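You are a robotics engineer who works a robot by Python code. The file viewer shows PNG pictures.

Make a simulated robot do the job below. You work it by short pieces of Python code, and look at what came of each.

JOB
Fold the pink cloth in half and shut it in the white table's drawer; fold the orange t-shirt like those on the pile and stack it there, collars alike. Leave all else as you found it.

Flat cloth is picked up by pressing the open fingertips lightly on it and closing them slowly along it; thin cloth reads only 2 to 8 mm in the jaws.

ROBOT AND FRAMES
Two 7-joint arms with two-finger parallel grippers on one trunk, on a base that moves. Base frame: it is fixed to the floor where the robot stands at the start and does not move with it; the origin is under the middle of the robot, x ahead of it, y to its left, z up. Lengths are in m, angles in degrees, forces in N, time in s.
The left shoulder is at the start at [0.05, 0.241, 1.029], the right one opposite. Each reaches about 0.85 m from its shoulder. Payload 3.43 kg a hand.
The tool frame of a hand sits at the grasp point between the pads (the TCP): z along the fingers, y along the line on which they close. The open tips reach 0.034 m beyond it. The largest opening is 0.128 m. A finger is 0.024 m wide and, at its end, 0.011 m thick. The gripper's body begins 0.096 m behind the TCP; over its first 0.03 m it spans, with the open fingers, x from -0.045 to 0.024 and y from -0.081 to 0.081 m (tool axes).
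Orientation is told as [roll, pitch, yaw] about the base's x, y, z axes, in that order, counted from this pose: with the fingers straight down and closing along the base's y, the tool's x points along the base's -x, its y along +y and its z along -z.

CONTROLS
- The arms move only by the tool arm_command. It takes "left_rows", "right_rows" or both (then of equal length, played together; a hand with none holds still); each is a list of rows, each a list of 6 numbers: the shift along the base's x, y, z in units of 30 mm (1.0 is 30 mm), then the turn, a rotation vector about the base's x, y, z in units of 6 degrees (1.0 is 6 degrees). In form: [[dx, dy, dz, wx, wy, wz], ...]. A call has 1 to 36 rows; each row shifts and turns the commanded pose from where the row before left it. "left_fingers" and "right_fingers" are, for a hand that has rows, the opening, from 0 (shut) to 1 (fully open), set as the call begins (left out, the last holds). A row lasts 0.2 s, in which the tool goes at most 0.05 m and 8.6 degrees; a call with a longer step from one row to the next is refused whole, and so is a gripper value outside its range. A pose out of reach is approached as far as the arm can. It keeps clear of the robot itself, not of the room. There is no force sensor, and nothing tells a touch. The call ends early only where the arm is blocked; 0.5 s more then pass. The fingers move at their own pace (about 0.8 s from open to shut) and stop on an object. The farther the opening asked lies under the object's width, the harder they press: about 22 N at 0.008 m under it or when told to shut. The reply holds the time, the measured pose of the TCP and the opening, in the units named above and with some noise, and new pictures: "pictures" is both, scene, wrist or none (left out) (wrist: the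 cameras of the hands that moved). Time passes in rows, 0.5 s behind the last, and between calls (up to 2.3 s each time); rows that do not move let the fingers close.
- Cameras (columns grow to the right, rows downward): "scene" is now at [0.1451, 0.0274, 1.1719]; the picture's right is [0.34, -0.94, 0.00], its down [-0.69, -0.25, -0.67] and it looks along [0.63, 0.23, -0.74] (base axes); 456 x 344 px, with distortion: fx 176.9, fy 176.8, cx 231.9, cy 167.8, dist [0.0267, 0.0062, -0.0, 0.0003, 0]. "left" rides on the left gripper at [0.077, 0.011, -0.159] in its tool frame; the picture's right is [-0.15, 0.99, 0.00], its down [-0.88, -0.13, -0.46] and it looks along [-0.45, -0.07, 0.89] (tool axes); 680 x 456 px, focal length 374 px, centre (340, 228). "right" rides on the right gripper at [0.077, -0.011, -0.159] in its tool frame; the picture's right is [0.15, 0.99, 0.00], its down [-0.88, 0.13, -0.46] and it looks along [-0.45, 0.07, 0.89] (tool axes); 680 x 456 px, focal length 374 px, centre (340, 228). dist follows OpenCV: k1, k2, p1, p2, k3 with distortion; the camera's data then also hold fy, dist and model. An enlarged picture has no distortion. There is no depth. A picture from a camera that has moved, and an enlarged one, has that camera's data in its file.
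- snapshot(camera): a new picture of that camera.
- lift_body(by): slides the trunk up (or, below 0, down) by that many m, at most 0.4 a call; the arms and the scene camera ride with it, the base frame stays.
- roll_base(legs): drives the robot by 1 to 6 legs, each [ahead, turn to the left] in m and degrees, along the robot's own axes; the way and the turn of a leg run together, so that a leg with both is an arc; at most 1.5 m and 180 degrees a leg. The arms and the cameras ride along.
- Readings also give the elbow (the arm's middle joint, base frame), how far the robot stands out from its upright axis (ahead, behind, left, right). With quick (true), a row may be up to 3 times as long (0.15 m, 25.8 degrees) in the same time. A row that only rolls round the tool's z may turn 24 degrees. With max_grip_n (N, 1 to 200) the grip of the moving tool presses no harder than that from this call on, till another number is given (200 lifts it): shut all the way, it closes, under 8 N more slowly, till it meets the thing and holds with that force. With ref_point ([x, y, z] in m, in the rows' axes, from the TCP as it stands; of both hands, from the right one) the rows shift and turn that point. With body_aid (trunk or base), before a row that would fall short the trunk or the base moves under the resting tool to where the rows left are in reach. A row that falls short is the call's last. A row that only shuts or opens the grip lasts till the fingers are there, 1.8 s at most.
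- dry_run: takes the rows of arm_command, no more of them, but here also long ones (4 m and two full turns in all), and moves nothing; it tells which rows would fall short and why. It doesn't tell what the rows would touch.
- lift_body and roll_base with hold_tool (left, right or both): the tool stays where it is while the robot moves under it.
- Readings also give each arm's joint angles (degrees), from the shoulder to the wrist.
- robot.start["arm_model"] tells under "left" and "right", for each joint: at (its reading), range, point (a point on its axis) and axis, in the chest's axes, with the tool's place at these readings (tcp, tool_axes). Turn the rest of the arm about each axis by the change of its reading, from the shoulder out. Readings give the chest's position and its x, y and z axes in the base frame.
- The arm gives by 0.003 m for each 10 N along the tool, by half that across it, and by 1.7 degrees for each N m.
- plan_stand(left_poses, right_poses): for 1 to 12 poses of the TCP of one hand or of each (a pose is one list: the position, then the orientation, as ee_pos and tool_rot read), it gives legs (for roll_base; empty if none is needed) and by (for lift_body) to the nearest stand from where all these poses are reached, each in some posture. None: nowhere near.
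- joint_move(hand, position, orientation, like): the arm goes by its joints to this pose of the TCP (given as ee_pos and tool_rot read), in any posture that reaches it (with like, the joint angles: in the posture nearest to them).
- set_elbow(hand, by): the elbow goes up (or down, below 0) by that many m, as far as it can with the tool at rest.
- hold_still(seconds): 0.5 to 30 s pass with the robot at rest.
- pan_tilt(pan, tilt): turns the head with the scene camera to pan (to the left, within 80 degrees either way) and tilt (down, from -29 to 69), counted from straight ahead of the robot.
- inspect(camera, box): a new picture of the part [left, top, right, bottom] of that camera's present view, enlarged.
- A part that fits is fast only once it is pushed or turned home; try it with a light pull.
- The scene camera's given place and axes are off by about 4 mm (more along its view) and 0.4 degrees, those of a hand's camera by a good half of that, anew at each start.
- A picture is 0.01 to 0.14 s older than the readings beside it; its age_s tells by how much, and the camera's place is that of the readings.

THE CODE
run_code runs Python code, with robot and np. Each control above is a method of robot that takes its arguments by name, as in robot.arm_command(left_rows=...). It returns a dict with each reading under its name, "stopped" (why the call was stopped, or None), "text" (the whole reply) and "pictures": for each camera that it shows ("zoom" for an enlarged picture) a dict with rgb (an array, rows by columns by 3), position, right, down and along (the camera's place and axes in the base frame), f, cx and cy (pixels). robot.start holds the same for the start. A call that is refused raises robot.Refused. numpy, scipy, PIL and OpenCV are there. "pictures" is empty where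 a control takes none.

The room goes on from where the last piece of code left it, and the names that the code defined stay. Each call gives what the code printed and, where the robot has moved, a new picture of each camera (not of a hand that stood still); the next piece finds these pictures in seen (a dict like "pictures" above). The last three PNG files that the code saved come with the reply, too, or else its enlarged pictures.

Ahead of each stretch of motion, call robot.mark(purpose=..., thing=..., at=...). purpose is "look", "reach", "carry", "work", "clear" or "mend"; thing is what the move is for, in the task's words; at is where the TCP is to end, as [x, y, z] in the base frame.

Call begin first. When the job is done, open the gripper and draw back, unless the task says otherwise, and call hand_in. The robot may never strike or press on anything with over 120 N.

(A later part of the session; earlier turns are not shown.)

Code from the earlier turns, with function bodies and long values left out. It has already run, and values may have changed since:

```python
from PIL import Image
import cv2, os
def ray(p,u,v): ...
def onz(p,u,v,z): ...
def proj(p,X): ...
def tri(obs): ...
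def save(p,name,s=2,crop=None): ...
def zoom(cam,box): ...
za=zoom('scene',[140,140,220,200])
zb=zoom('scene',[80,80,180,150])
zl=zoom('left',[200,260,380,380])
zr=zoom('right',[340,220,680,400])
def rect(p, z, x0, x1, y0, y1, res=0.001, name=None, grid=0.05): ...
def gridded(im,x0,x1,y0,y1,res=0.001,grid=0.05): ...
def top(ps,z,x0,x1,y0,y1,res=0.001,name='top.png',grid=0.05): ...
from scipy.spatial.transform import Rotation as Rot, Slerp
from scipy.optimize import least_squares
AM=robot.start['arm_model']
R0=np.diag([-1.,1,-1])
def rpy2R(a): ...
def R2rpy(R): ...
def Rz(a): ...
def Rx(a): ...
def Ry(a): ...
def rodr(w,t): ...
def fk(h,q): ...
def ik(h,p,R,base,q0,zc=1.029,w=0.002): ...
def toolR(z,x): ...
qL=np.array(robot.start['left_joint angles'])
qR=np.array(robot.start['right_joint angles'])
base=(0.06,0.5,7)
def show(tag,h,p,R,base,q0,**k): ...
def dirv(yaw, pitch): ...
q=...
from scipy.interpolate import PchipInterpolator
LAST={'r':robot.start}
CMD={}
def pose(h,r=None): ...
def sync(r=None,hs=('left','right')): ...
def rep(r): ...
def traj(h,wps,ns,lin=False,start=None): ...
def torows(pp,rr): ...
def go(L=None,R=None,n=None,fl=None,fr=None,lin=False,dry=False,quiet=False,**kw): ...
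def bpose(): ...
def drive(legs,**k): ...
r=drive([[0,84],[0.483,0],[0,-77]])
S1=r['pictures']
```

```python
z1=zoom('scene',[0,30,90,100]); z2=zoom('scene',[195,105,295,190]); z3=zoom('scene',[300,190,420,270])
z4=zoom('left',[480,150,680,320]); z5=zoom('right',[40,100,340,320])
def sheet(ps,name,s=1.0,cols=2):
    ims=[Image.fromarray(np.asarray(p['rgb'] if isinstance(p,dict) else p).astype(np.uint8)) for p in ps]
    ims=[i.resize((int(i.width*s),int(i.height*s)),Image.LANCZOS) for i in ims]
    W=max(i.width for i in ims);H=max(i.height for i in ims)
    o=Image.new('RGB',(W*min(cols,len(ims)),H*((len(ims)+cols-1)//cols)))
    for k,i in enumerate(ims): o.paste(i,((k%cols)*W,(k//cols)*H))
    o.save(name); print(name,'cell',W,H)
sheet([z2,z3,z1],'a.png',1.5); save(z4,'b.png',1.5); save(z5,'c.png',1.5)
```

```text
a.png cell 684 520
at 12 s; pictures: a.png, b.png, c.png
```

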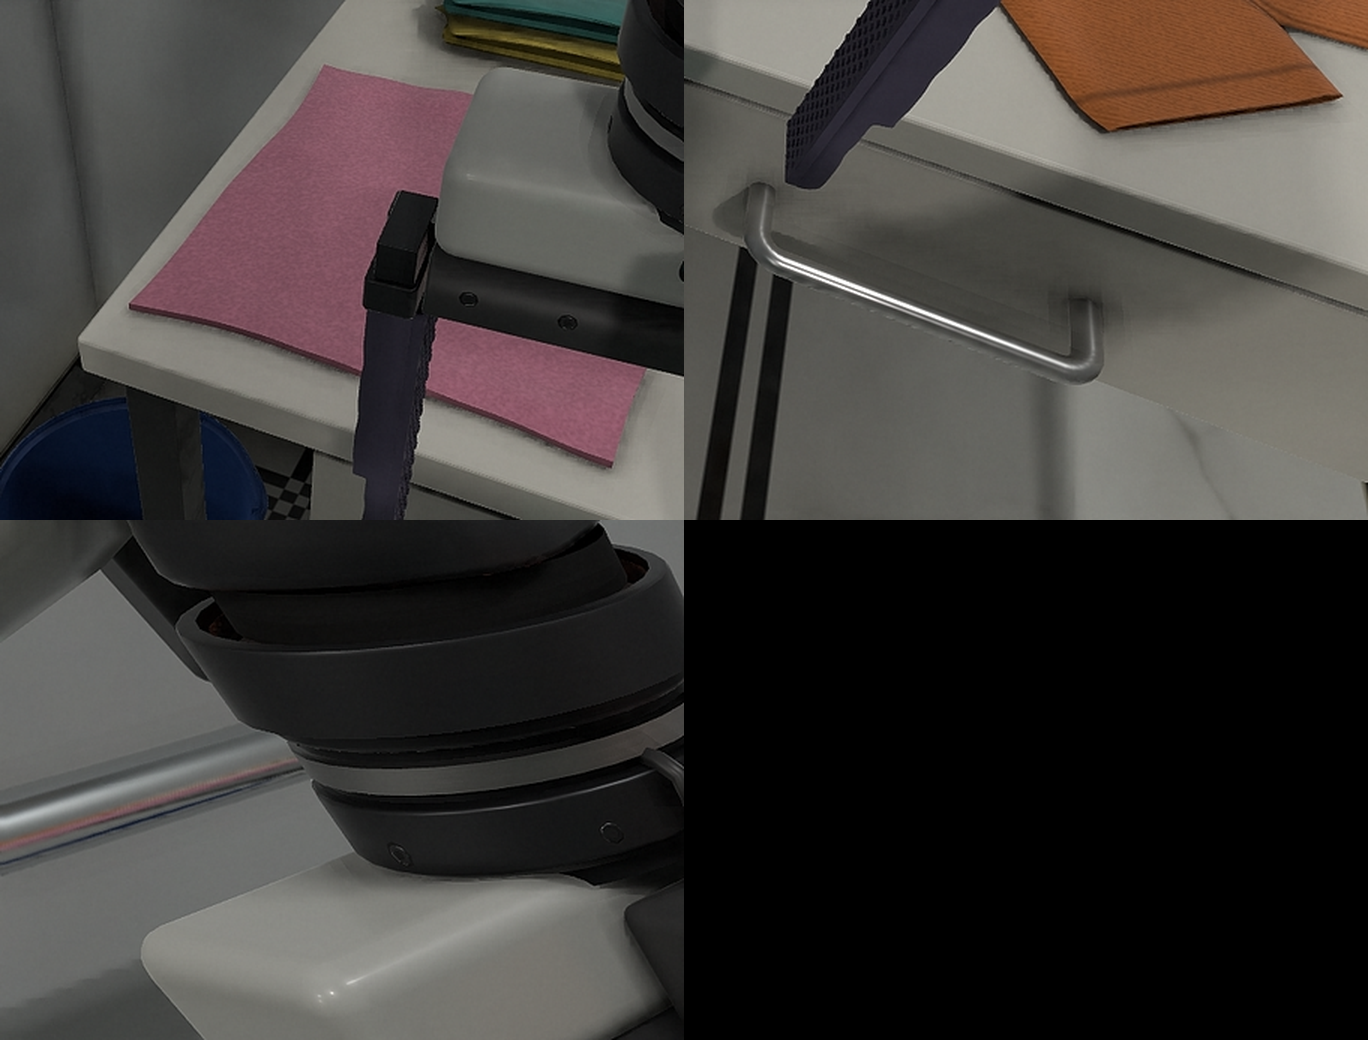

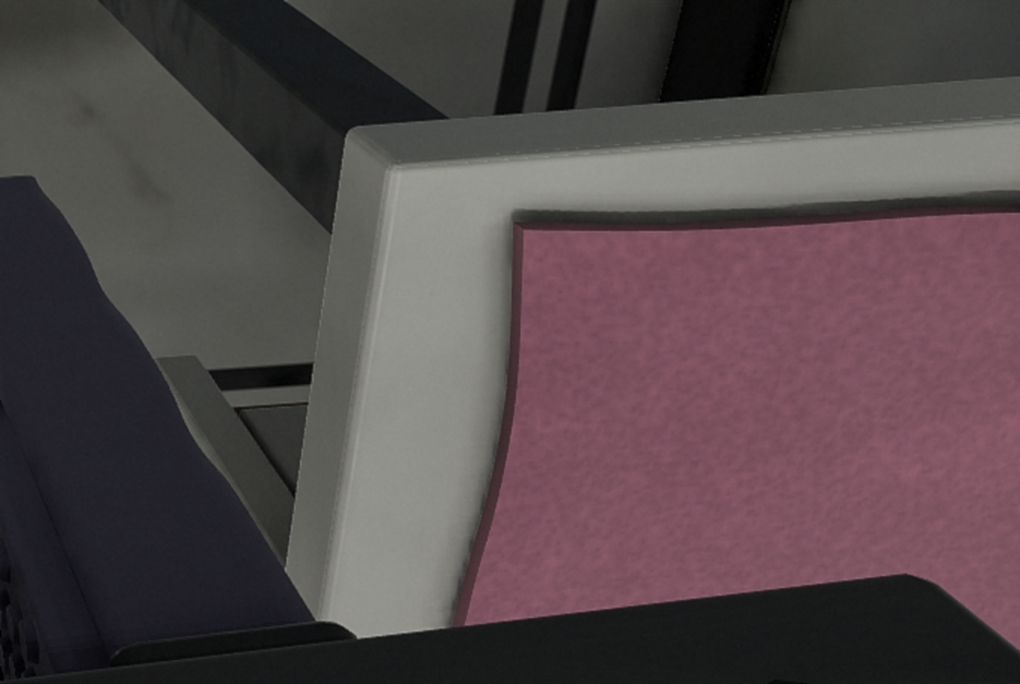

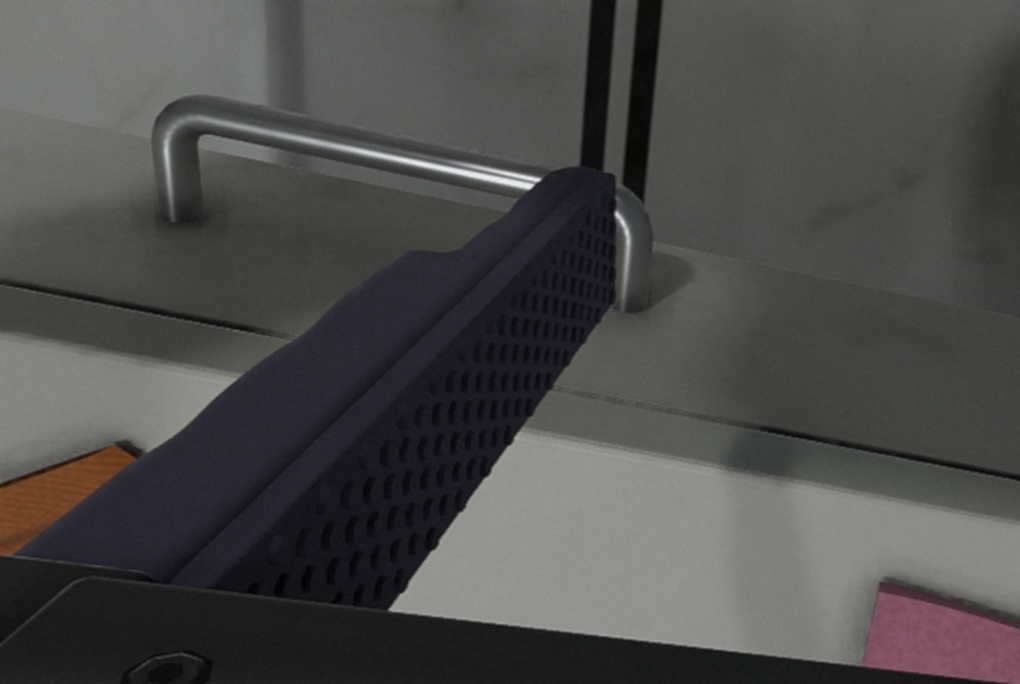

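```python
k=1.5
print('cloth NL top',tri([(z4,523/k,229/k),(z2,129/k,305/k),(zb,41/2,384/2)]))
print('cloth NR top',tri([(z5,879/k,590/k),(z2,611/k,462/k),(zb,545/2,489/2)]))
print('cloth FL top',tri([(z2,324/k,65/k),(zb,447/2,128/2)]))
print('table NL top',tri([(z4,395/k,170/k),(z2,79/k,337/k)]))
print('table NL bottom',tri([(z4,348/k,130/k),(z2,85/k,370/k)]))
print('sleeve corner',tri([(z5,117/k,446/k),(z3,(1108-684)/k,131/k),(za,580/2,24/2)]))
print('bendR',tri([(z5,186/k,117/k),(z3,(1082-684)/k,368/k),(zl,143/1.5,335/1.5),(zr,725/1.5,243/1.5)]))
print('baseR',tri([(z5,180/k,213/k),(z3,(1086-684)/k,307/k),(za,698/2,315/2)]))
print('baseL',tri([(z5,633/k,303/k),(z3,(761-684)/k,190/k),(zl,838/1.5,365/1.5)]))
print('bendL',tri([(z5,626/k,205/k),(z3,(764-684)/k,252/k),(zl,803/1.5,233/1.5)]))
o,d=ray(z1,0,(830-520)/k); print('rail',[ (o+d*(y-o[1])/d[1]).round(3) for y in (1.08,1.12,1.16)])
```

```text
cloth NL top (array([0.5279, 0.773 , 0.7833]), [0.004, 0.0027, 0.0035])
cloth NR top (array([0.5363, 0.5226, 0.786 ]), [0.0025, 0.0019, 0.0017])
cloth FL top (array([0.7704, 0.7735, 0.7885]), [0.0012, 0.0012])
table NL top (array([0.5031, 0.7851, 0.7756]), [0.002, 0.002])
table NL bottom (array([0.5032, 0.7853, 0.7504]), [0.0018, 0.0018])
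sleeve corner (array([0.5485, 0.3235, 0.7812]), [0.0036, 0.0037, 0.0027])
bendR (array([0.4947, 0.2891, 0.6919]), [0.0034, 0.0045, 0.001, 0.0006])
baseR (array([0.5263, 0.2855, 0.6887]), [0.0037, 0.0039, 0.003])
baseL (array([0.5148, 0.4282, 0.6985]), [0.0037, 0.0038, 0.0017])
bendL (array([0.482 , 0.4232, 0.7   ]), [0.0028, 0.0049, 0.0022])
rail [array([0.321, 1.08 , 1.035]), array([0.33 , 1.12 , 1.025]), array([0.339, 1.16 , 1.016])]
at 12 s; pictures: none, as the robot has not moved
```

```python
ZT=0.778
zz=[zoom('scene',b) for b in ([190,80,456,280],[330,100,456,220])]
top([S1['scene']]+zz+[z2],ZT,0.42,1.15,-0.2,0.9,name='a.png')
top([S1['right']],ZT,0.42,0.7,0.1,0.9,name='b.png')
TH=3.1; EX=Rz(TH)[:,0]; EY=Rz(TH)[:,1]; EZ=np.array([0,0,1.]); O=np.array([0.527,0.355,0])
def T(u,v,z): return O+u*EX+v*EY+z*EZ
def toT(p): d=np.array(p)-O; return np.array([d@EX,d@EY,d[...,2]]).T
def handpts(gap=0.05):
    P=[]
    for s in (-1,1):
        for z,t in ((0.034,0.011),(0.01,0.014),(-0.03,0.022),(-0.06,0.025),(-0.09,0.028)):
            for x in (-0.012,0.012):
                for y in (gap/2,gap/2+t): P.append([x,s*y,z])
    for z in (-0.096,-0.126,-0.15):
        for x in (-0.045,0.024):
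            for y in np.linspace(-0.081,0.081,7): P.append([x,y,z])
    for x in (0.06,0.105):
        for y in (-0.035,0.035):
            for z in (-0.14,-0.19): P.append([x,y,z])
    for z in (-0.17,-0.21,-0.24,-0.28):
        for a in np.arange(0,6.28,0.785): P.append([0.052*np.cos(a),0.052*np.sin(a),z])
    return np.array(P)
def boxd(P,lo,hi):
    d=np.maximum(np.array(lo)-P,P-np.array(hi)); return np.linalg.norm(np.maximum(d,0),axis=1)+np.minimum(d.max(1),0)
BOX={'top':([0,-0.432,0.75],[0.58,0.432,0.778]),'drawer':([-0.005,-0.3,0.64],[0.45,0.3,0.75])}
def sim(h,wps,n,q0=None,base=None,gap=0.05,zc=None,every=3,start=None):
    pp,rr=traj(h,wps,[n] if np.isscalar(n) else n,start=start)
    q=np.array(LAST['r'][h+'_joint angles'] if q0 is None else q0,float); base=base or bpose(); zc=zc or LAST['r']['chest position'][2]
    for i in range(1,len(pp)):
        R=rr[i].as_matrix(); q,e,a,pts=ik(h,pp[i],R,base,q,zc=zc)
        if i%every==0 or i==len(pp)-1:
            P=toT(pp[i]+handpts(gap)@R.T)
            print(i,pp[i].round(3),np.round(q),'err %.3f %.1f'%(e,a),'elb',pts[3].round(2),{k:round(float(boxd(P,*b).min()),3) for k,b in BOX.items()})
    return q
Rh=Rot.from_rotvec(EY*np.radians(6)).as_matrix()@toolR(dirv(54,0),dirv(54-90,0))
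HB=np.array([0.488,0.345,0.695])
zt=Rh[:,2]
q=sim('right',[([0.39,0.38,0.83],Slerp([0,1],Rot.from_matrix([CMD['right'][1],Rh]))(0.5).as_matrix()),(HB-0.075*zt,Rh),(HB-0.016*zt,Rh),(HB-0.016*zt-0.23*EX,Rh)],[10,10,4,12])
go(R=[([0.39,0.38,0.83],Slerp([0,1],Rot.from_matrix([CMD['right'][1],Rh]))(0.5).as_matrix()),(HB-0.075*zt,Rh),(HB-0.016*zt,Rh),(HB-0.016*zt-0.23*EX,Rh)],n=[10,10,4,12],dry=True);
```

```text
Traceback (most recent call last):
  File "code12", line 4, in <module>
    top([S1['right']],ZT,0.42,0.7,0.1,0.9,name='b.png')
         ~~^^^^^^^^^
KeyError: 'right'
at 12 s; pictures: a.png
```

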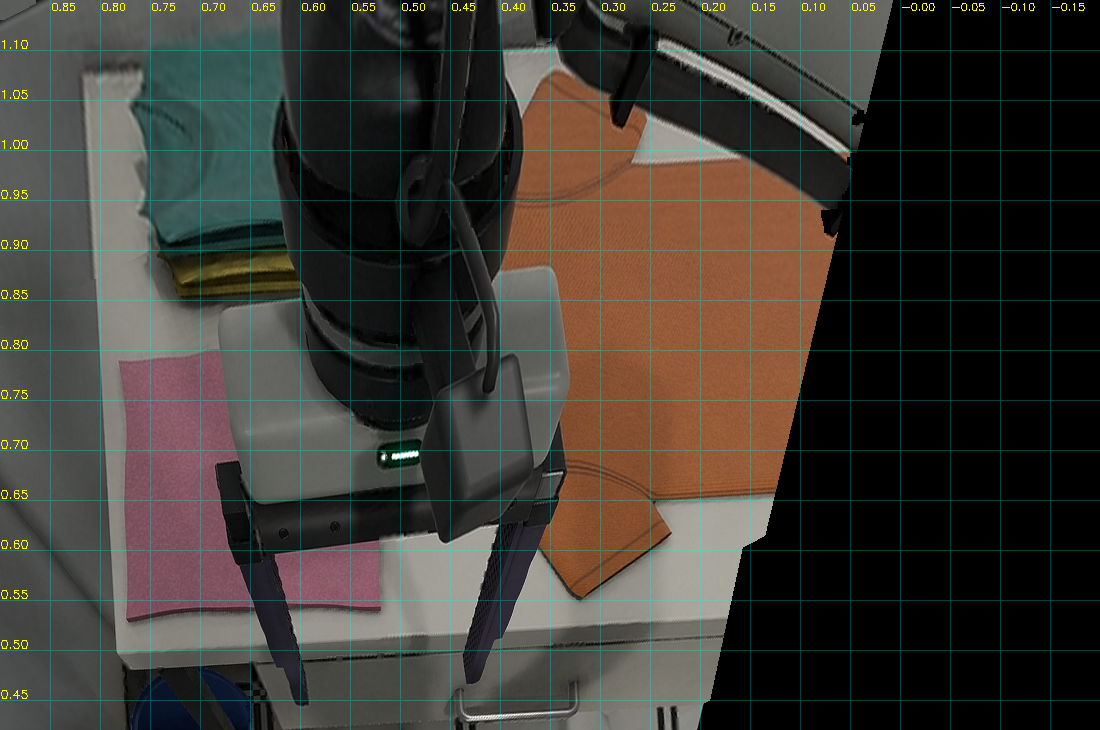

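```python
TH=3.1; EX=Rz(TH)[:,0]; EY=Rz(TH)[:,1]; EZ=np.array([0,0,1.]); O=np.array([0.523,0.355,0])
def T(u,v,z): return O+u*EX+v*EY+z*EZ
def toT(p): d=np.array(p)-O; return np.array([d@EX,d@EY,d[...,2]]).T
def handpts(gap=0.05):
    P=[]
    for s in (-1,1):
        for z,t in ((0.034,0.011),(0.01,0.014),(-0.03,0.022),(-0.06,0.025),(-0.09,0.028)):
            for x in (-0.012,0.012):
                for y in (gap/2,gap/2+t): P.append([x,s*y,z])
    for z in (-0.096,-0.126,-0.15):
        for x in (-0.045,0.024):
            for y in np.linspace(-0.081,0.081,7): P.append([x,y,z])
    for x in (0.06,0.105):
        for y in (-0.035,0.035):
            for z in (-0.14,-0.19): P.append([x,y,z])
    for z in (-0.17,-0.21,-0.24,-0.28):
        for a in np.arange(0,6.28,0.785): P.append([0.052*np.cos(a),0.052*np.sin(a),z])
    return np.array(P)
def boxd(P,lo,hi):
    d=np.maximum(np.array(lo)-P,P-np.array(hi)); return np.linalg.norm(np.maximum(d,0),axis=1)+np.minimum(d.max(1),0)
BOX={'top':([0,-0.432,0.75],[0.58,0.432,0.778]),'drawer':([-0.003,-0.3,0.64],[0.45,0.3,0.75])}
def sim(h,wps,n,q0=None,base=None,gap=0.05,zc=None,every=3,start=None):
    pp,rr=traj(h,wps,[n] if np.isscalar(n) else n,start=start)
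    q=np.array(LAST['r'][h+'_joint angles'] if q0 is None else q0,float); base=base or bpose(); zc=zc or LAST['r']['chest position'][2]
    for i in range(1,len(pp)):
        R=rr[i].as_matrix(); q,e,a,pts=ik(h,pp[i],R,base,q,zc=zc)
        if i%every==0 or i==len(pp)-1:
            P=toT(pp[i]+handpts(gap)@R.T)
            print(i,pp[i].round(3),np.round(q),'err %.3f %.1f'%(e,a),'elb',pts[3].round(2),{k:round(float(boxd(P,*b).min()),3) for k,b in BOX.items()})
    return q
def mid(Ra,Rb,s=0.5): return Slerp([0,1],Rot.from_matrix([Ra,Rb]))(s).as_matrix()
Rh=Rot.from_rotvec(EY*np.radians(6)).as_matrix()@toolR(dirv(54,0),dirv(54-90,0))
HB=np.array([0.488,0.345,0.695])
zt=Rh[:,2]
W=[([0.39,0.38,0.83],mid(CMD['right'][1],Rh)),(HB-0.075*zt,Rh),(HB-0.016*zt,Rh),(HB-0.016*zt-0.23*EX,Rh)]
q=sim('right',W,[10,10,4,12])
go(R=W,n=[10,10,4,12],dry=True);
```

```text
3 [0.405 0.473 0.873] [ 93.  19. -78. 125. -94. 106. -92.] err 0.000 0.0 elb [0.44 0.2  1.05] {'top': 0.106, 'drawer': 0.124}
6 [0.395 0.43  0.857] [ 151.    8. -125.  142.  -90.   51.  -88.] err 0.004 1.3 elb [0.3  0.24 1.29] {'top': 0.104, 'drawer': 0.122}
9 [0.39  0.392 0.837] [ 167.  -21. -133.  142.  -98.   31.  -78.] err 0.043 13.6 elb [0.2  0.38 1.3 ] {'top': 0.1, 'drawer': 0.115}
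12 [0.393 0.356 0.808] [ 104.  -21. -145.  142. -136.  113.  -61.] err 0.067 19.3 elb [0.4  0.4  1.08] {'top': 0.087, 'drawer': 0.098}
15 [0.408 0.318 0.758] [  94.    5. -145.  142. -162.  113. -100.] err 0.078 27.9 elb [0.45 0.27 1.03] {'top': 0.068, 'drawer': 0.068}
18 [0.43  0.291 0.713] [  92.    6. -145.  142. -162.  113. -115.] err 0.093 44.8 elb [0.45 0.26 1.02] {'top': 0.055, 'drawer': 0.051}
21 [0.453 0.292 0.698] [  99.   10. -145.  142. -162.  101. -131.] err 0.105 53.9 elb [0.45 0.24 1.06] {'top': 0.043, 'drawer': 0.036}
24 [0.479 0.332 0.696] [ 113.   61. -145.  130. -162.   20. -170.] err 0.071 45.8 elb [0.32 0.   1.07] {'top': 0.024, 'drawer': 0.008}
27 [0.465 0.332 0.696] [ 113.   60. -145.  133. -162.   25. -170.] err 0.073 46.2 elb [0.33 0.   1.08] {'top': 0.033, 'drawer': 0.022}
30 [0.424 0.331 0.696] [ 113.   58. -145.  142. -162.   37. -170.] err 0.081 47.6 elb [0.33 0.01 1.08] {'top': 0.069, 'drawer': 0.063}
33 [0.352 0.327 0.696] [ 109.   57. -145.  142. -162.   34. -170.] err 0.101 51.1 elb [0.34 0.01 1.07] {'top': 0.139, 'drawer': 0.135}
36 [0.249 0.32  0.696] [ 101.   51. -145.  142. -162.   31. -170.] err 0.141 58.7 elb [0.37 0.04 1.05] {'top': 0.242, 'drawer': 0.238}
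right rows 36 max step 0.038 m 7.3 deg
right hand would fall short: row 7, 8, 9, 10, 11, 12, 13, 14, 15, 16, 17, 18, 19, 20, 31, 32, 33, 34, 35, 36 (row 7: joint 4 at its end (1 is at the shoulder); short by 0.014 m and 7.0 degrees; another posture of the arm reaches the last pose; with body_aid the robot looks for a place from which the rows are in reach)
at 12 s; pictures: scene
```

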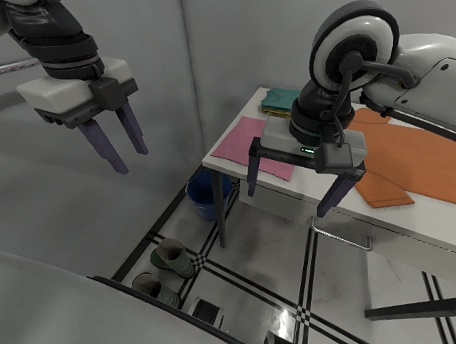

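```python
def RH(yaw,pitch,sx=1): return Rot.from_rotvec(EY*np.radians(pitch)).as_matrix()@toolR(dirv(yaw,0),sx*dirv(yaw-90,0))
for yaw,pitch in ((54,6),(60,4)):
    Rh=RH(yaw,pitch); zt=Rh[:,2]
    print('yaw',yaw)
    W=[([0.42,0.37,0.76],mid(CMD['right'][1],Rh,0.3)),(HB-0.075*zt,Rh),(HB-0.016*zt,Rh),(HB-0.016*zt-0.22*EX,Rh)]
    q=sim('right',W,[8,14,3,11])
    go(R=W,n=[8,14,3,11],dry=True);
```

```text
yaw 54
3 [0.421 0.452 0.825] [ 87.  25. -82. 124. -99. 102. -94.] err 0.000 0.0 elb [0.44 0.17 1.02] {'top': 0.071, 'drawer': 0.081}
6 [0.42  0.396 0.78 ] [  84.   36.  -93.  140. -120.   98. -101.] err 0.000 0.0 elb [0.42 0.11 1.  ] {'top': 0.062, 'drawer': 0.06}
9 [0.42  0.36  0.753] [ 126.    9. -145.  142. -131.   59.  -74.] err 0.024 6.0 elb [0.4  0.24 1.2 ] {'top': 0.056, 'drawer': 0.053}
12 [0.422 0.333 0.735] [  96.   17. -145.  142. -162.   97.  -86.] err 0.043 10.5 elb [0.44 0.2  1.04] {'top': 0.053, 'drawer': 0.049}
15 [0.426 0.31  0.721] [  92.   12. -145.  142. -162.  110.  -95.] err 0.050 23.7 elb [0.45 0.23 1.02] {'top': 0.054, 'drawer': 0.047}
18 [0.432 0.293 0.71 ] [  91.    9. -145.  142. -162.  113. -107.] err 0.076 37.1 elb [0.45 0.24 1.02] {'top': 0.051, 'drawer': 0.044}
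21 [0.441 0.285 0.702] [  94.    7. -145.  142. -162.  111. -121.] err 0.102 50.0 elb [0.45 0.26 1.03] {'top': 0.051, 'drawer': 0.044}
24 [0.471 0.32  0.697] [ 112.   63. -145.  131. -162.   22. -170.] err 0.075 46.6 elb [ 0.32 -0.01  1.07] {'top': 0.029, 'drawer': 0.017}
27 [0.473 0.332 0.696] [ 113.   61. -145.  131. -162.   22. -170.] err 0.072 46.0 elb [0.33 0.   1.08] {'top': 0.027, 'drawer': 0.014}
30 [0.439 0.331 0.696] [ 114.   59. -145.  140. -162.   34. -170.] err 0.079 47.1 elb [0.33 0.01 1.08] {'top': 0.055, 'drawer': 0.048}
33 [0.37  0.327 0.696] [ 110.   57. -145.  142. -162.   34. -170.] err 0.095 50.2 elb [0.34 0.01 1.07] {'top': 0.122, 'drawer': 0.117}
36 [0.259 0.32  0.696] [ 102.   52. -145.  142. -162.   31. -170.] err 0.137 57.9 elb [0.36 0.03 1.05] {'top': 0.232, 'drawer': 0.228}
right rows 36 max step 0.042 m 7.3 deg
right hand would fall short: row 8, 9, 10, 11, 12, 13, 14, 15, 16, 17, 18, 19, 20, 21, 22, 33, 34, 35, 36 (row 8: joint 4 at its end (1 is at the shoulder); short by 0.012 m and 5.0 degrees; another posture of the arm reaches the last pose; with body_aid the robot looks for a place from which the rows are in reach)
yaw 60
3 [0.421 0.452 0.826] [  87.   25.  -82.  125. -100.  102.  -94.] err 0.000 0.0 elb [0.44 0.17 1.02] {'top': 0.071, 'drawer': 0.081}
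6 [0.42  0.396 0.78 ] [  84.   37.  -93.  141. -121.   98. -101.] err 0.000 0.0 elb [0.41 0.11 1.  ] {'top': 0.061, 'drawer': 0.059}
9 [0.42  0.36  0.753] [ 125.   11. -145.  142. -134.   60.  -75.] err 0.029 6.7 elb [0.4  0.23 1.19] {'top': 0.055, 'drawer': 0.052}
12 [0.423 0.332 0.734] [  97.   17. -145.  142. -162.   97.  -87.] err 0.044 12.9 elb [0.44 0.2  1.05] {'top': 0.052, 'drawer': 0.048}
15 [0.428 0.308 0.718] [  93.   12. -145.  142. -162.  108.  -96.] err 0.056 27.2 elb [0.45 0.23 1.03] {'top': 0.053, 'drawer': 0.045}
18 [0.436 0.29  0.707] [  93.   10. -145.  142. -162.  110. -109.] err 0.084 41.5 elb [0.45 0.24 1.03] {'top': 0.05, 'drawer': 0.041}
21 [0.447 0.281 0.699] [ 106.   77. -145.  119. -162.   -9. -170.] err 0.081 48.3 elb [ 0.26 -0.04  1.03] {'top': 0.049, 'drawer': 0.041}
24 [0.473 0.318 0.696] [ 110.   65. -145.  122. -162.    4. -170.] err 0.080 49.5 elb [ 0.31 -0.01  1.06] {'top': 0.029, 'drawer': 0.018}
27 [0.474 0.331 0.696] [ 111.   61. -145.  125. -162.   10. -170.] err 0.078 48.8 elb [ 0.32 -0.    1.07] {'top': 0.028, 'drawer': 0.016}
30 [0.439 0.33  0.696] [ 113.   59. -145.  137. -162.   29. -170.] err 0.086 49.9 elb [0.33 0.01 1.08] {'top': 0.058, 'drawer': 0.051}
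33 [0.369 0.327 0.696] [ 111.   55. -145.  142. -162.   33. -170.] err 0.103 52.5 elb [0.35 0.02 1.08] {'top': 0.126, 'drawer': 0.121}
36 [0.26  0.319 0.696] [ 103.   49. -145.  142. -162.   30. -170.] err 0.142 59.1 elb [0.37 0.05 1.06] {'top': 0.234, 'drawer': 0.23}
right rows 36 max step 0.041 m 7.5 deg
right hand would fall short: row 7, 8, 9, 10, 11, 12, 13, 14, 15, 16, 17, 18, 19, 20, 21, 22, 33, 34, 35, 36 (row 7: joint 4 at its end (1 is at the shoulder); short by 0.003 m and 1.0 degrees; another posture of the arm reaches the last pose; with body_aid the robot looks for a place from which the rows are in reach)
at 12 s; pictures: scene
```

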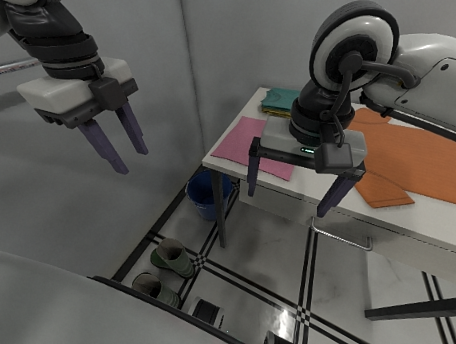

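```python
def fkw(h,q,base=None,zc=None):
    base=base or bpose(); zc=zc or LAST['r']['chest position'][2]
    p,R,pts=fk(h,q);B=Rz(base[2]);o=np.array([base[0],base[1],zc]);return B@p+o,B@R,(B@pts.T).T+o
def jsim(h,qa,qb,n=10,gap=0.05,base=None,zc=None):
    W=[]
    for s in np.linspace(0,1,n+1)[1:]:
        q=np.array(qa)*(1-s)+s*np.array(qb);p,R,pts=fkw(h,q,base,zc);P=toT(p+handpts(gap)@R.T)
        print('%.1f'%s,p.round(3),'z',R[:,2].round(2),'elb',pts[3].round(2),'wr',pts[5].round(2),{k:round(float(boxd(P,*b).min()),3) for k,b in BOX.items()});W.append((p,R))
    return W
Rh=RH(58,4); zt=Rh[:,2]
qc=np.array(LAST['r']['right_joint angles'])
qh=show('pre','right',HB-0.075*zt,Rh,bpose(),[-5,75,-50,115,40,25,-85])
Wj=jsim('right',qc,qh)
q=sim('right',[(HB-0.016*zt,Rh),(HB-0.016*zt-0.22*EX,Rh)],[3,11],q0=qh,start=(HB-0.075*zt,Rh),every=2)
go(R=Wj+[(HB-0.016*zt,Rh),(HB-0.016*zt-0.22*EX,Rh)],n=[2]*10+[3,11],dry=True);
print(robot.plan_stand(right_poses=[list(map(float,np.r_[HB-0.016*zt-d*EX,R2rpy(Rh)])) for d in (0,0.11,0.22)])['text'])
```

```text
pre right [ -5.  76. -53. 104.  33.  46. -76.] err 0.000 0.0 elbow [ 0.18 -0.05  0.94] wrist [0.32 0.08 0.71]
0.1 [0.382 0.511 0.851] z [-0.35  0.11 -0.93] elb [0.44 0.2  0.99] wr [0.47 0.49 1.07] {'top': 0.138, 'drawer': 0.145}
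0.2 [0.343 0.504 0.843] z [-0.63  0.24 -0.73] elb [0.42 0.16 0.94] wr [0.49 0.45 1.02] {'top': 0.132, 'drawer': 0.152}
0.3 [0.319 0.498 0.85 ] z [-0.79  0.4  -0.46] elb [0.4  0.13 0.91] wr [0.51 0.4  0.96] {'top': 0.11, 'drawer': 0.132}
0.4 [0.315 0.491 0.862] z [-0.81  0.56 -0.16] elb [0.37 0.09 0.88] wr [0.51 0.36 0.9 ] {'top': 0.07, 'drawer': 0.096}
0.5 [0.331 0.479 0.87 ] z [-0.7   0.71  0.11] elb [0.33 0.06 0.86] wr [0.49 0.31 0.84] {'top': 0.016, 'drawer': 0.04}
0.6 [0.36  0.459 0.865] z [-0.47  0.83  0.29] elb [0.29 0.03 0.86] wr [0.47 0.26 0.8 ] {'top': -0.001, 'drawer': 0.011}
0.7 [0.395 0.43  0.843] z [-0.19  0.91  0.36] elb [0.25 0.01 0.86] wr [0.44 0.21 0.76] {'top': 0.032, 'drawer': 0.029}
0.8 [0.425 0.39  0.804] z [0.1  0.94 0.32] elb [ 0.22 -0.02  0.88] wr [0.4  0.17 0.73] {'top': 0.009, 'drawer': 0.015}
0.9 [0.445 0.34  0.754] z [0.35 0.92 0.17] elb [ 0.19 -0.04  0.9 ] wr [0.36 0.12 0.71] {'top': 0.049, 'drawer': 0.03}
1.0 [0.448 0.281 0.697] z [ 0.53  0.85 -0.04] elb [ 0.18 -0.05  0.93] wr [0.32 0.08 0.71] {'top': 0.051, 'drawer': 0.044}
2 [0.475 0.323 0.696] [  1.  69. -53. 105.  30.  37. -73.] err 0.000 0.0 elb [ 0.19 -0.04  0.9 ] {'top': 0.027, 'drawer': 0.015}
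4 [0.478 0.331 0.696] [  2.  68. -53. 105.  30.  36. -74.] err 0.000 0.0 elb [ 0.19 -0.03  0.9 ] {'top': 0.025, 'drawer': 0.011}
6 [0.466 0.331 0.696] [ -0.  69. -53. 106.  32.  36. -76.] err 0.000 0.0 elb [ 0.18 -0.04  0.9 ] {'top': 0.034, 'drawer': 0.024}
8 [0.439 0.33  0.696] [ -6.  70. -51. 109.  34.  38. -82.] err 0.000 0.0 elb [ 0.17 -0.04  0.91] {'top': 0.057, 'drawer': 0.05}
10 [0.397 0.328 0.696] [-13.  73. -51. 113.  38.  41. -90.] err 0.000 0.0 elb [ 0.16 -0.05  0.92] {'top': 0.098, 'drawer': 0.093}
12 [0.338 0.325 0.696] [ -22.   76.  -53.  117.   41.   47. -100.] err 0.000 0.0 elb [ 0.15 -0.05  0.94] {'top': 0.156, 'drawer': 0.152}
14 [0.26  0.32  0.696] [ -32.   77.  -58.  119.   40.   55. -112.] err 0.000 0.0 elb [ 0.14 -0.06  0.95] {'top': 0.234, 'drawer': 0.23}
right rows 34 max step 0.050 m 11.3 deg
every row is in reach
legs: []
by: 0.0
at 12 s; pictures: scene
```

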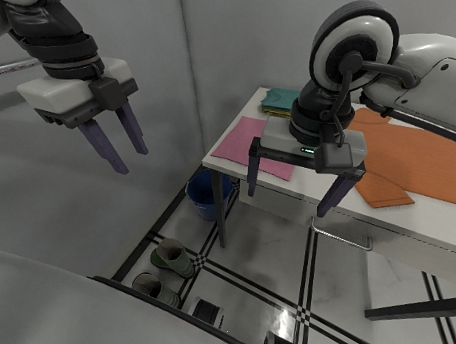

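```python
def HR(head,pitch,spin):
    # fingers point at heading/pitch; spin 0: tool x to the right of the heading (horizontal)
    z=dirv(head,pitch); R=toolR(z,dirv(head-90,0)); return Rot.from_rotvec(z*np.radians(spin)).as_matrix()@R
for s in (-90,90,180,170): print(s,HR(97,90,s)[:,0].round(2))
Rh=RH(58,4); zt=Rh[:,2]; PRE=HB-0.07*zt
W=[([0.405,0.46,0.825],HR(95,62,135)),([0.40,0.39,0.765],HR(88,38,90)),([0.42,0.325,0.72],HR(74,18,45)),(PRE,Rh)]
N=[7,7,7,7]
q=sim('right',W,N,every=2)
go(R=W+[(HB-0.016*zt-0.0*EX,Rh),(HB-0.016*zt-0.22*EX,Rh)],n=N+[2,6],dry=True);
```

```text
-90 [-0.12  0.99  0.  ]
90 [ 0.12 -0.99 -0.  ]
180 [-0.99 -0.12 -0.  ]
170 [-0.96 -0.29 -0.  ]
2 [0.417 0.504 0.866] [  86.   22.  -73.  115.  -89.   98. -100.] err 0.000 0.0 elb [0.44 0.18 1.02] {'top': 0.09, 'drawer': 0.106}
4 [0.411 0.487 0.85 ] [  81.   31.  -70.  123.  -92.   91. -114.] err 0.000 0.0 elb [0.43 0.13 0.99] {'top': 0.083, 'drawer': 0.095}
6 [0.406 0.469 0.833] [  74.   41.  -68.  128.  -93.   82. -132.] err 0.000 0.0 elb [0.4  0.08 0.97] {'top': 0.079, 'drawer': 0.087}
8 [0.404 0.451 0.816] [  66.   51.  -66.  132.  -94.   72. -151.] err 0.000 0.0 elb [0.36 0.04 0.95] {'top': 0.078, 'drawer': 0.081}
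10 [0.402 0.431 0.799] [  59.   62.  -66.  136.  -95.   60. -170.] err 0.000 0.0 elb [ 0.31 -0.    0.95] {'top': 0.077, 'drawer': 0.077}
12 [0.401 0.41  0.781] [ 121.   60. -145.  140. -104.   17. -170.] err 0.009 4.2 elb [0.32 0.   1.1 ] {'top': 0.07, 'drawer': 0.077}
14 [0.4   0.39  0.765] [ 110.   68. -145.  139. -128.   11. -170.] err 0.022 8.3 elb [ 0.3  -0.02  1.06] {'top': 0.055, 'drawer': 0.071}
16 [0.403 0.37  0.75 ] [ 101.   76. -145.  132. -162.   -5. -159.] err 0.020 6.5 elb [ 0.26 -0.04  1.03] {'top': 0.057, 'drawer': 0.071}
18 [0.409 0.35  0.736] [  98.   79. -145.  126. -162.  -15. -170.] err 0.016 4.0 elb [ 0.25 -0.05  1.02] {'top': 0.058, 'drawer': 0.066}
20 [0.416 0.333 0.725] [  98.   76. -145.  118. -162.  -25. -170.] err 0.027 12.3 elb [ 0.26 -0.04  1.02] {'top': 0.059, 'drawer': 0.06}
22 [0.424 0.318 0.716] [  99.   75. -145.  114. -162.  -29. -170.] err 0.042 22.5 elb [ 0.27 -0.04  1.03] {'top': 0.062, 'drawer': 0.054}
24 [0.432 0.305 0.708] [ 101.   75. -145.  113. -162.  -26. -170.] err 0.057 32.7 elb [ 0.27 -0.04  1.03] {'top': 0.057, 'drawer': 0.049}
26 [0.441 0.294 0.702] [ 103.   75. -145.  113. -162.  -22. -170.] err 0.072 42.8 elb [ 0.27 -0.04  1.03] {'top': 0.052, 'drawer': 0.045}
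28 [0.451 0.286 0.698] [ 107.   74. -145.  118. -162.   -9. -170.] err 0.088 52.4 elb [ 0.27 -0.04  1.04] {'top': 0.048, 'drawer': 0.041}
right rows 36 max step 0.068 m 7.3 deg
right hand would fall short: row 11, 12, 13, 14, 15, 16, 17, 18, 19, 20, 21, 22, 23, 24, 25, 26, 27, 28, 29, 30, 31, 32, 33, 34, 35, 36 (row 11: joint 7 at its end (1 is at the shoulder); short by 0.01 m and 5.0 degrees; another posture of the arm reaches the last pose; with body_aid the robot looks for a place from which the rows are in reach)
at 12 s; pictures: scene
```

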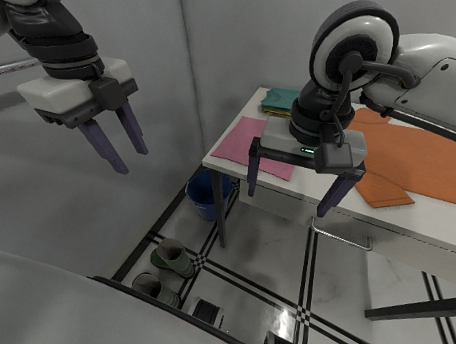

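```python
W=[([0.405,0.46,0.825],HR(97,62,225)),([0.40,0.395,0.765],HR(95,34,270)),([0.42,0.33,0.72],HR(80,14,315)),(PRE,Rh)]
N=[7,7,7,7]
q=sim('right',W,N,every=2)
go(R=W+[(HB-0.016*zt-0.0*EX,Rh),(HB-0.016*zt-0.22*EX,Rh)],n=N+[2,6],dry=True);
W2=[([0.405,0.46,0.825],HR(97,62,180)),([0.40,0.395,0.765],HR(95,34,180)),([0.42,0.33,0.72],HR(80,14,180)),(PRE,RH(58,4,-1))]
q=sim('right',W2,N,every=2)
go(R=W2+[(HB-0.016*zt-0.0*EX,None),(HB-0.016*zt-0.22*EX,None)],n=N+[2,6],dry=True);
```

```text
2 [0.417 0.503 0.866] [ 86.  22. -72. 111. -85.  99. -78.] err 0.000 0.0 elb [0.44 0.18 1.01] {'top': 0.1, 'drawer': 0.116}
4 [0.411 0.486 0.85 ] [ 80.  31. -70. 118. -87.  91. -68.] err 0.000 0.0 elb [0.43 0.14 0.99] {'top': 0.094, 'drawer': 0.108}
6 [0.406 0.469 0.833] [ 73.  41. -67. 125. -89.  83. -60.] err 0.000 0.0 elb [0.4  0.09 0.96] {'top': 0.088, 'drawer': 0.099}
8 [0.404 0.451 0.816] [ 66.  51. -65. 129. -89.  73. -55.] err 0.000 0.0 elb [0.36 0.04 0.95] {'top': 0.082, 'drawer': 0.089}
10 [0.402 0.433 0.799] [ 57.  60. -64. 129. -84.  63. -55.] err 0.000 0.0 elb [0.32 0.01 0.94] {'top': 0.079, 'drawer': 0.083}
12 [0.401 0.414 0.781] [ 49.  68. -63. 128. -76.  52. -57.] err 0.000 0.0 elb [ 0.28 -0.02  0.95] {'top': 0.051, 'drawer': 0.076}
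14 [0.4   0.395 0.765] [ 40.  74. -63. 126. -64.  42. -64.] err 0.000 0.0 elb [ 0.24 -0.04  0.96] {'top': 0.036, 'drawer': 0.046}
16 [0.403 0.376 0.75 ] [ 32.  78. -62. 122. -47.  37. -72.] err 0.000 0.0 elb [ 0.23 -0.05  0.96] {'top': 0.042, 'drawer': 0.049}
18 [0.409 0.356 0.736] [ 24.  79. -60. 117. -28.  37. -80.] err 0.000 0.0 elb [ 0.21 -0.05  0.96] {'top': 0.039, 'drawer': 0.037}
20 [0.416 0.338 0.725] [ 17.  80. -59. 113. -12.  37. -85.] err 0.000 0.0 elb [ 0.2  -0.05  0.96] {'top': 0.056, 'drawer': 0.045}
22 [0.424 0.323 0.716] [ 11.  79. -58. 109.   2.  40. -87.] err 0.000 0.0 elb [ 0.2  -0.05  0.96] {'top': 0.036, 'drawer': 0.044}
24 [0.432 0.309 0.708] [  7.  78. -58. 106.  14.  43. -85.] err 0.000 0.0 elb [ 0.19 -0.05  0.95] {'top': 0.043, 'drawer': 0.038}
26 [0.441 0.296 0.702] [  3.  77. -58. 104.  24.  45. -81.] err 0.000 0.0 elb [ 0.19 -0.05  0.94] {'top': 0.064, 'drawer': 0.051}
28 [0.451 0.286 0.698] [ -0.  76. -58. 105.  35.  46. -77.] err 0.000 0.0 elb [ 0.18 -0.05  0.94] {'top': 0.048, 'drawer': 0.041}
right rows 36 max step 0.068 m 8.1 deg
every row is in reach
2 [0.417 0.503 0.866] [ 86.  22. -72. 113. -87.  99. -89.] err 0.000 0.0 elb [0.44 0.18 1.01] {'top': 0.097, 'drawer': 0.111}
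4 [0.411 0.486 0.85 ] [ 80.  31. -70. 121. -89.  91. -92.] err 0.000 0.0 elb [0.43 0.13 0.99] {'top': 0.096, 'drawer': 0.105}
6 [0.406 0.469 0.833] [ 73.  41. -67. 126. -91.  83. -97.] err 0.000 0.0 elb [0.4  0.09 0.96] {'top': 0.097, 'drawer': 0.101}
8 [0.404 0.451 0.816] [  65.   51.  -65.  130.  -90.   73. -105.] err 0.000 0.0 elb [0.36 0.04 0.95] {'top': 0.098, 'drawer': 0.1}
10 [0.402 0.433 0.799] [  56.   61.  -63.  131.  -87.   61. -116.] err 0.000 0.0 elb [0.31 0.   0.94] {'top': 0.078, 'drawer': 0.094}
12 [0.401 0.414 0.781] [  47.   69.  -62.  130.  -79.   50. -132.] err 0.000 0.0 elb [ 0.27 -0.02  0.95] {'top': 0.069, 'drawer': 0.075}
14 [0.4   0.395 0.765] [  38.   74.  -60.  126.  -65.   42. -153.] err 0.000 0.0 elb [ 0.24 -0.04  0.95] {'top': 0.07, 'drawer': 0.069}
16 [0.403 0.376 0.75 ] [  22.   77.  -52.  124.  -52.   37. -170.] err 0.000 0.0 elb [ 0.22 -0.05  0.96] {'top': 0.078, 'drawer': 0.076}
18 [0.409 0.356 0.736] [ -16.   61.   -8.  119.  -62.   50. -170.] err 0.000 0.0 elb [ 0.15 -0.03  0.87] {'top': 0.08, 'drawer': 0.078}
20 [0.416 0.338 0.725] [ -21.   38.    8.  114.  -71.   68. -170.] err 0.000 0.0 elb [0.09 0.05 0.79] {'top': 0.08, 'drawer': 0.078}
22 [0.424 0.323 0.716] [ -17.   14.   24.  111.  -83.   88. -170.] err 0.000 0.0 elb [0.08 0.15 0.74] {'top': 0.078, 'drawer': 0.075}
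24 [0.432 0.309 0.708] [ -13.    1.   34.  109.  -90.   97. -170.] err 0.003 1.3 elb [0.09 0.22 0.72] {'top': 0.068, 'drawer': 0.064}
26 [0.441 0.296 0.702] [ -13.   -2.   38.  108.  -90.   95. -170.] err 0.005 2.7 elb [0.08 0.24 0.72] {'top': 0.058, 'drawer': 0.053}
28 [0.451 0.286 0.698] [ -13.   -6.   41.  107.  -90.   93. -170.] err 0.007 3.7 elb [0.08 0.25 0.72] {'top': 0.048, 'drawer': 0.041}
right rows 36 max step 0.068 m 4.0 deg
right hand would fall short: row 25, 26, 27, 28, 29, 30, 31, 32, 33, 34, 35, 36 (row 25: the arm would meet the robot's body; short by 0.006 m and 2.0 degrees; another posture of the arm reaches the last pose; with body_aid the robot looks for a place from which the rows are in reach)
at 12 s; pictures: scene
```

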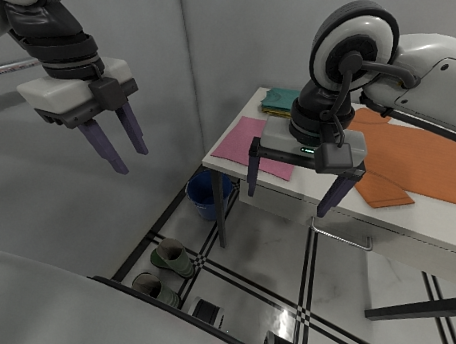

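```python
W=[([0.40,0.46,0.825],HR(97,62,225)),([0.392,0.395,0.765],HR(95,34,270)),([0.413,0.33,0.72],HR(80,14,315)),(PRE,Rh)]
robot.mark(purpose='reach',thing='drawer handle',at=list(map(float,HB-0.016*zt)))
r=go(R=W,n=N,fr=0.05)
```

```text
t 18.4 stopped None base [0.057, 0.4765, 7.2] chest z 1.0279
  left [0.341, 0.8347, 0.9303] [0.1, 0.1, -82.9] gap 0.0498 q [87.9, 72.3, -57.9, 124.1, 107.3, -114.9, -34.6] dev(mm) [ 0.2 -0.2  0.1]
  right [0.4504, 0.2848, 0.6979] [-87.8, -3.5, 147.9] gap 0.0496 q [4.7, 76.2, -63.0, 104.3, 37.0, 46.3, -78.0] dev(mm) [-0.6 -0.8  0.1]
at 18 s; pictures: scene, right
```

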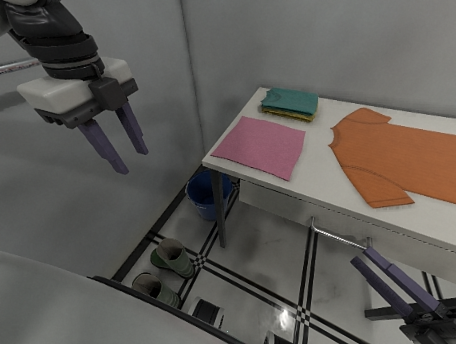

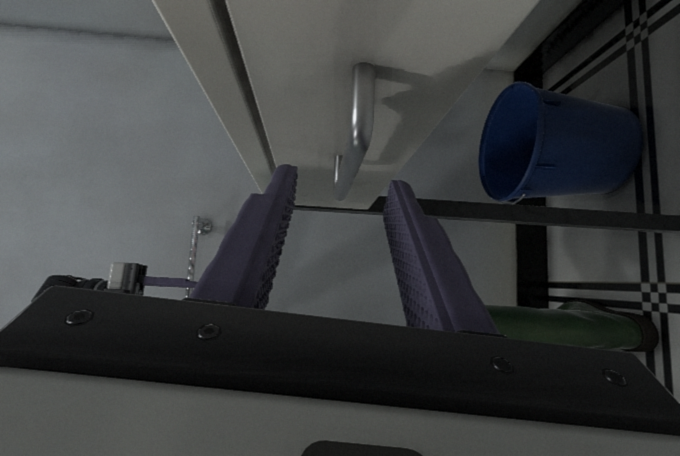

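```python
z6=zoom('right',[280,40,420,220]); 
def mark_pts(p,pts,s=1.5,col=(255,0,0)):
    im=cv2.resize(np.ascontiguousarray(p['rgb']).astype(np.uint8),None,fx=s,fy=s,interpolation=cv2.INTER_CUBIC)
    for X in pts:
        u,v=proj(p,X)*s; cv2.drawMarker(im,(int(round(u)),int(round(v))),col,cv2.MARKER_CROSS,12,1)
    return im
Image.fromarray(mark_pts(z6,[[0.4947,0.2891,0.6919],[0.5263,0.2855,0.6887],[0.5148,0.4282,0.6985],[0.482,0.4232,0.70],HB])).save('a.png')
z7=zoom('scene',[200,105,320,190]); z8=zoom('scene',[250,75,330,135]); z9=zoom('scene',[320,95,456,215])
top([seen['scene'],z9,z7,z8],ZT+0.005,0.45,1.15,0.0,0.85,name='b.png',res=0.0008)
save(z8,'c.png',2.2)
```

```text
at 18 s; pictures: a.png, b.png, c.png
```

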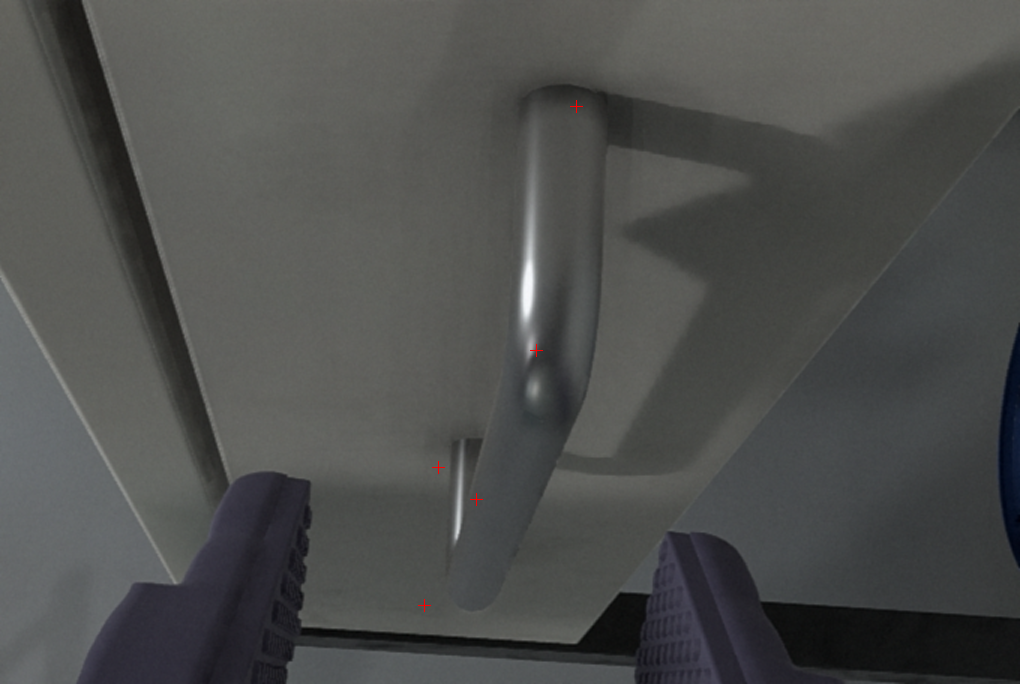

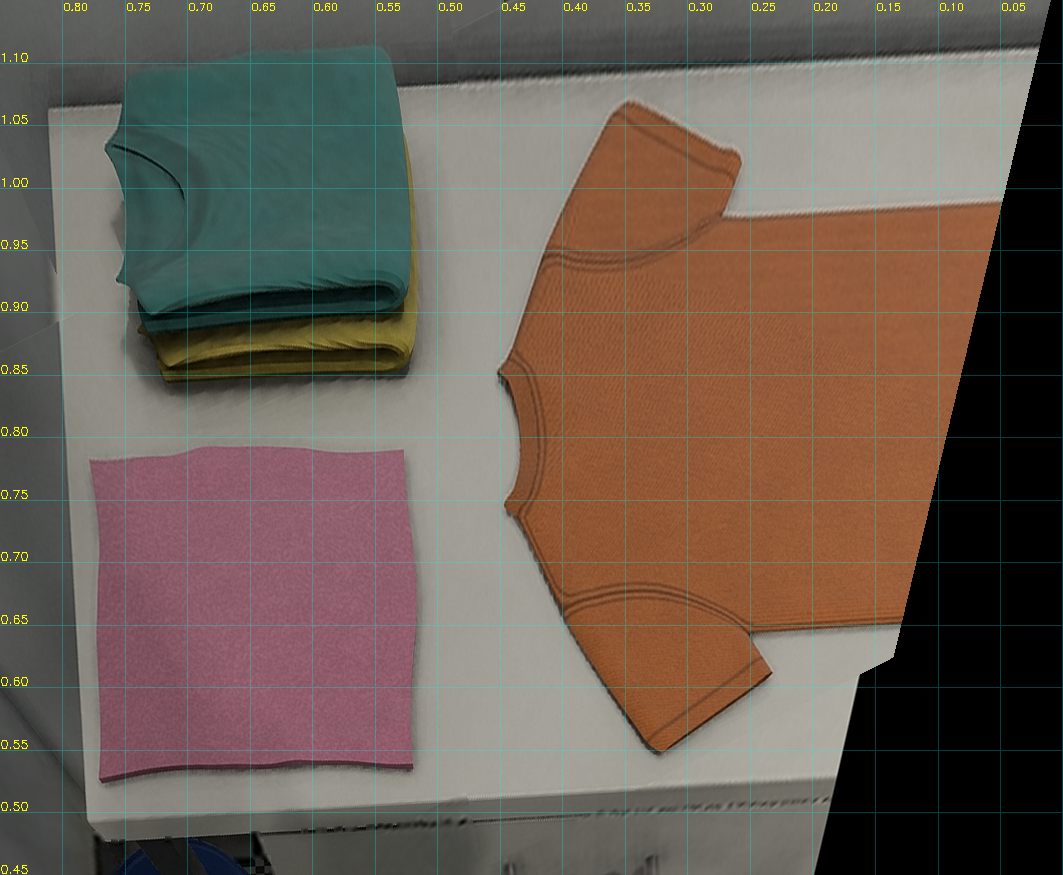

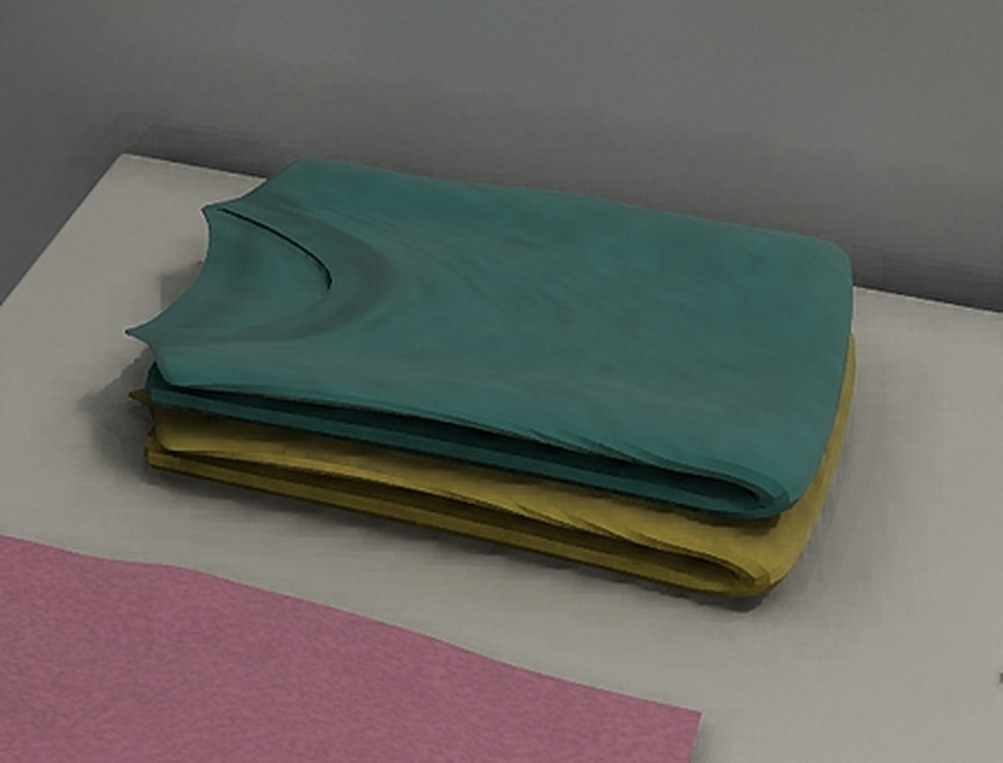

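```python
HB=np.array([0.487,0.345,0.6915])
G=HB-0.015*zt
r=go(R=[(G,Rh)],n=4)
r=go(R=[(G,Rh)],n=1,fr=0.0)
robot.mark(purpose='work',thing='drawer',at=list(map(float,G-0.22*EX)))
if r['right_finger_gap']>0.006:
    r=go(R=[(G-0.01*EX,Rh),(G-0.21*EX,Rh),(G-0.22*EX,Rh)],n=[2,12,2])
```

```text
t 19.6 stopped None base [0.057, 0.4765, 7.2] chest z 1.0279
  left [0.341, 0.8347, 0.9302] [0.1, 0.1, -82.9] gap 0.0498 q [87.9, 72.2, -57.9, 124.1, 107.3, -114.9, -34.6] dev(mm) [ 0.2 -0.2  0. ]
  right [0.4792, 0.332, 0.6923] [-87.8, -3.3, 147.9] gap 0.0496 q [9.3, 68.2, -61.9, 103.4, 35.0, 37.3, -77.0] dev(mm) [ 0.1 -0.3  0.2]
t 20.8 stopped None base [0.057, 0.4765, 7.2] chest z 1.0279
  left [0.3412, 0.8347, 0.9302] [0.0, 0.1, -82.9] gap 0.0498 q [87.9, 72.3, -57.9, 124.1, 107.3, -115.0, -34.6] dev(mm) [ 0.4 -0.2  0. ]
  right [0.4791, 0.3319, 0.6913] [-87.6, -3.4, 147.9] gap 0.0118 q [9.3, 68.3, -61.9, 103.5, 35.0, 37.1, -76.9] dev(mm) [ 0.  -0.4 -0.8]
t 24.4 stopped None base [0.057, 0.4765, 7.2] chest z 1.0279
  left [0.3413, 0.8345, 0.9301] [0.0, 0.1, -82.9] gap 0.0498 q [87.9, 72.3, -57.9, 124.1, 107.3, -114.9, -34.6] dev(mm) [ 0.5 -0.4 -0.1]
  right [0.2597, 0.32, 0.6917] [-87.6, -3.5, 147.2] gap 0.0118 q [-24.4, 76.8, -66.1, 118.2, 43.0, 56.3, -113.4] dev(mm) [ 0.3 -0.4 -0.4]
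at 24 s; pictures: scene, right
```

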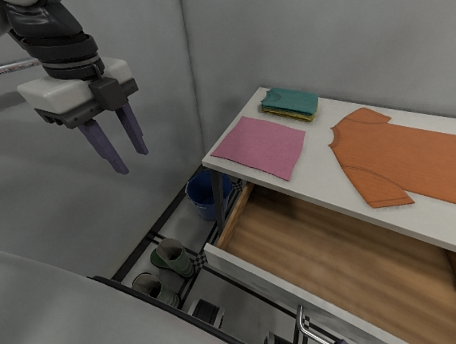

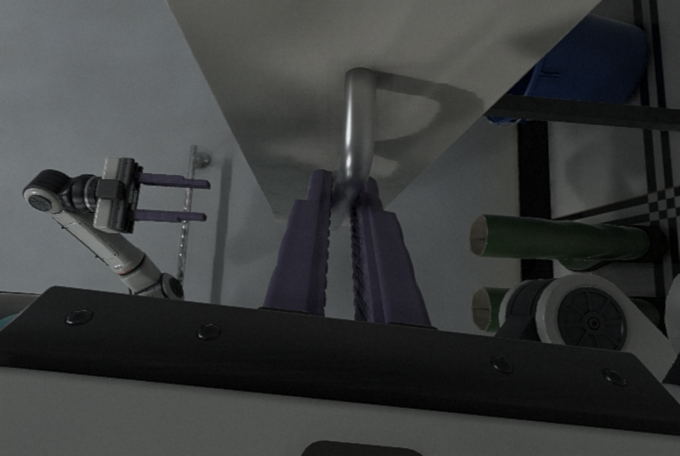

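```python
z10=zoom('scene',[195,165,305,275]); z11=zoom('scene',[190,160,456,344]); z12=zoom('left',[300,150,600,350])
save(z10,'a.png',2); save(z11,'b.png',2); save(z12,'c.png',1.5)
```

```text
at 24 s; pictures: a.png, b.png, c.png
```

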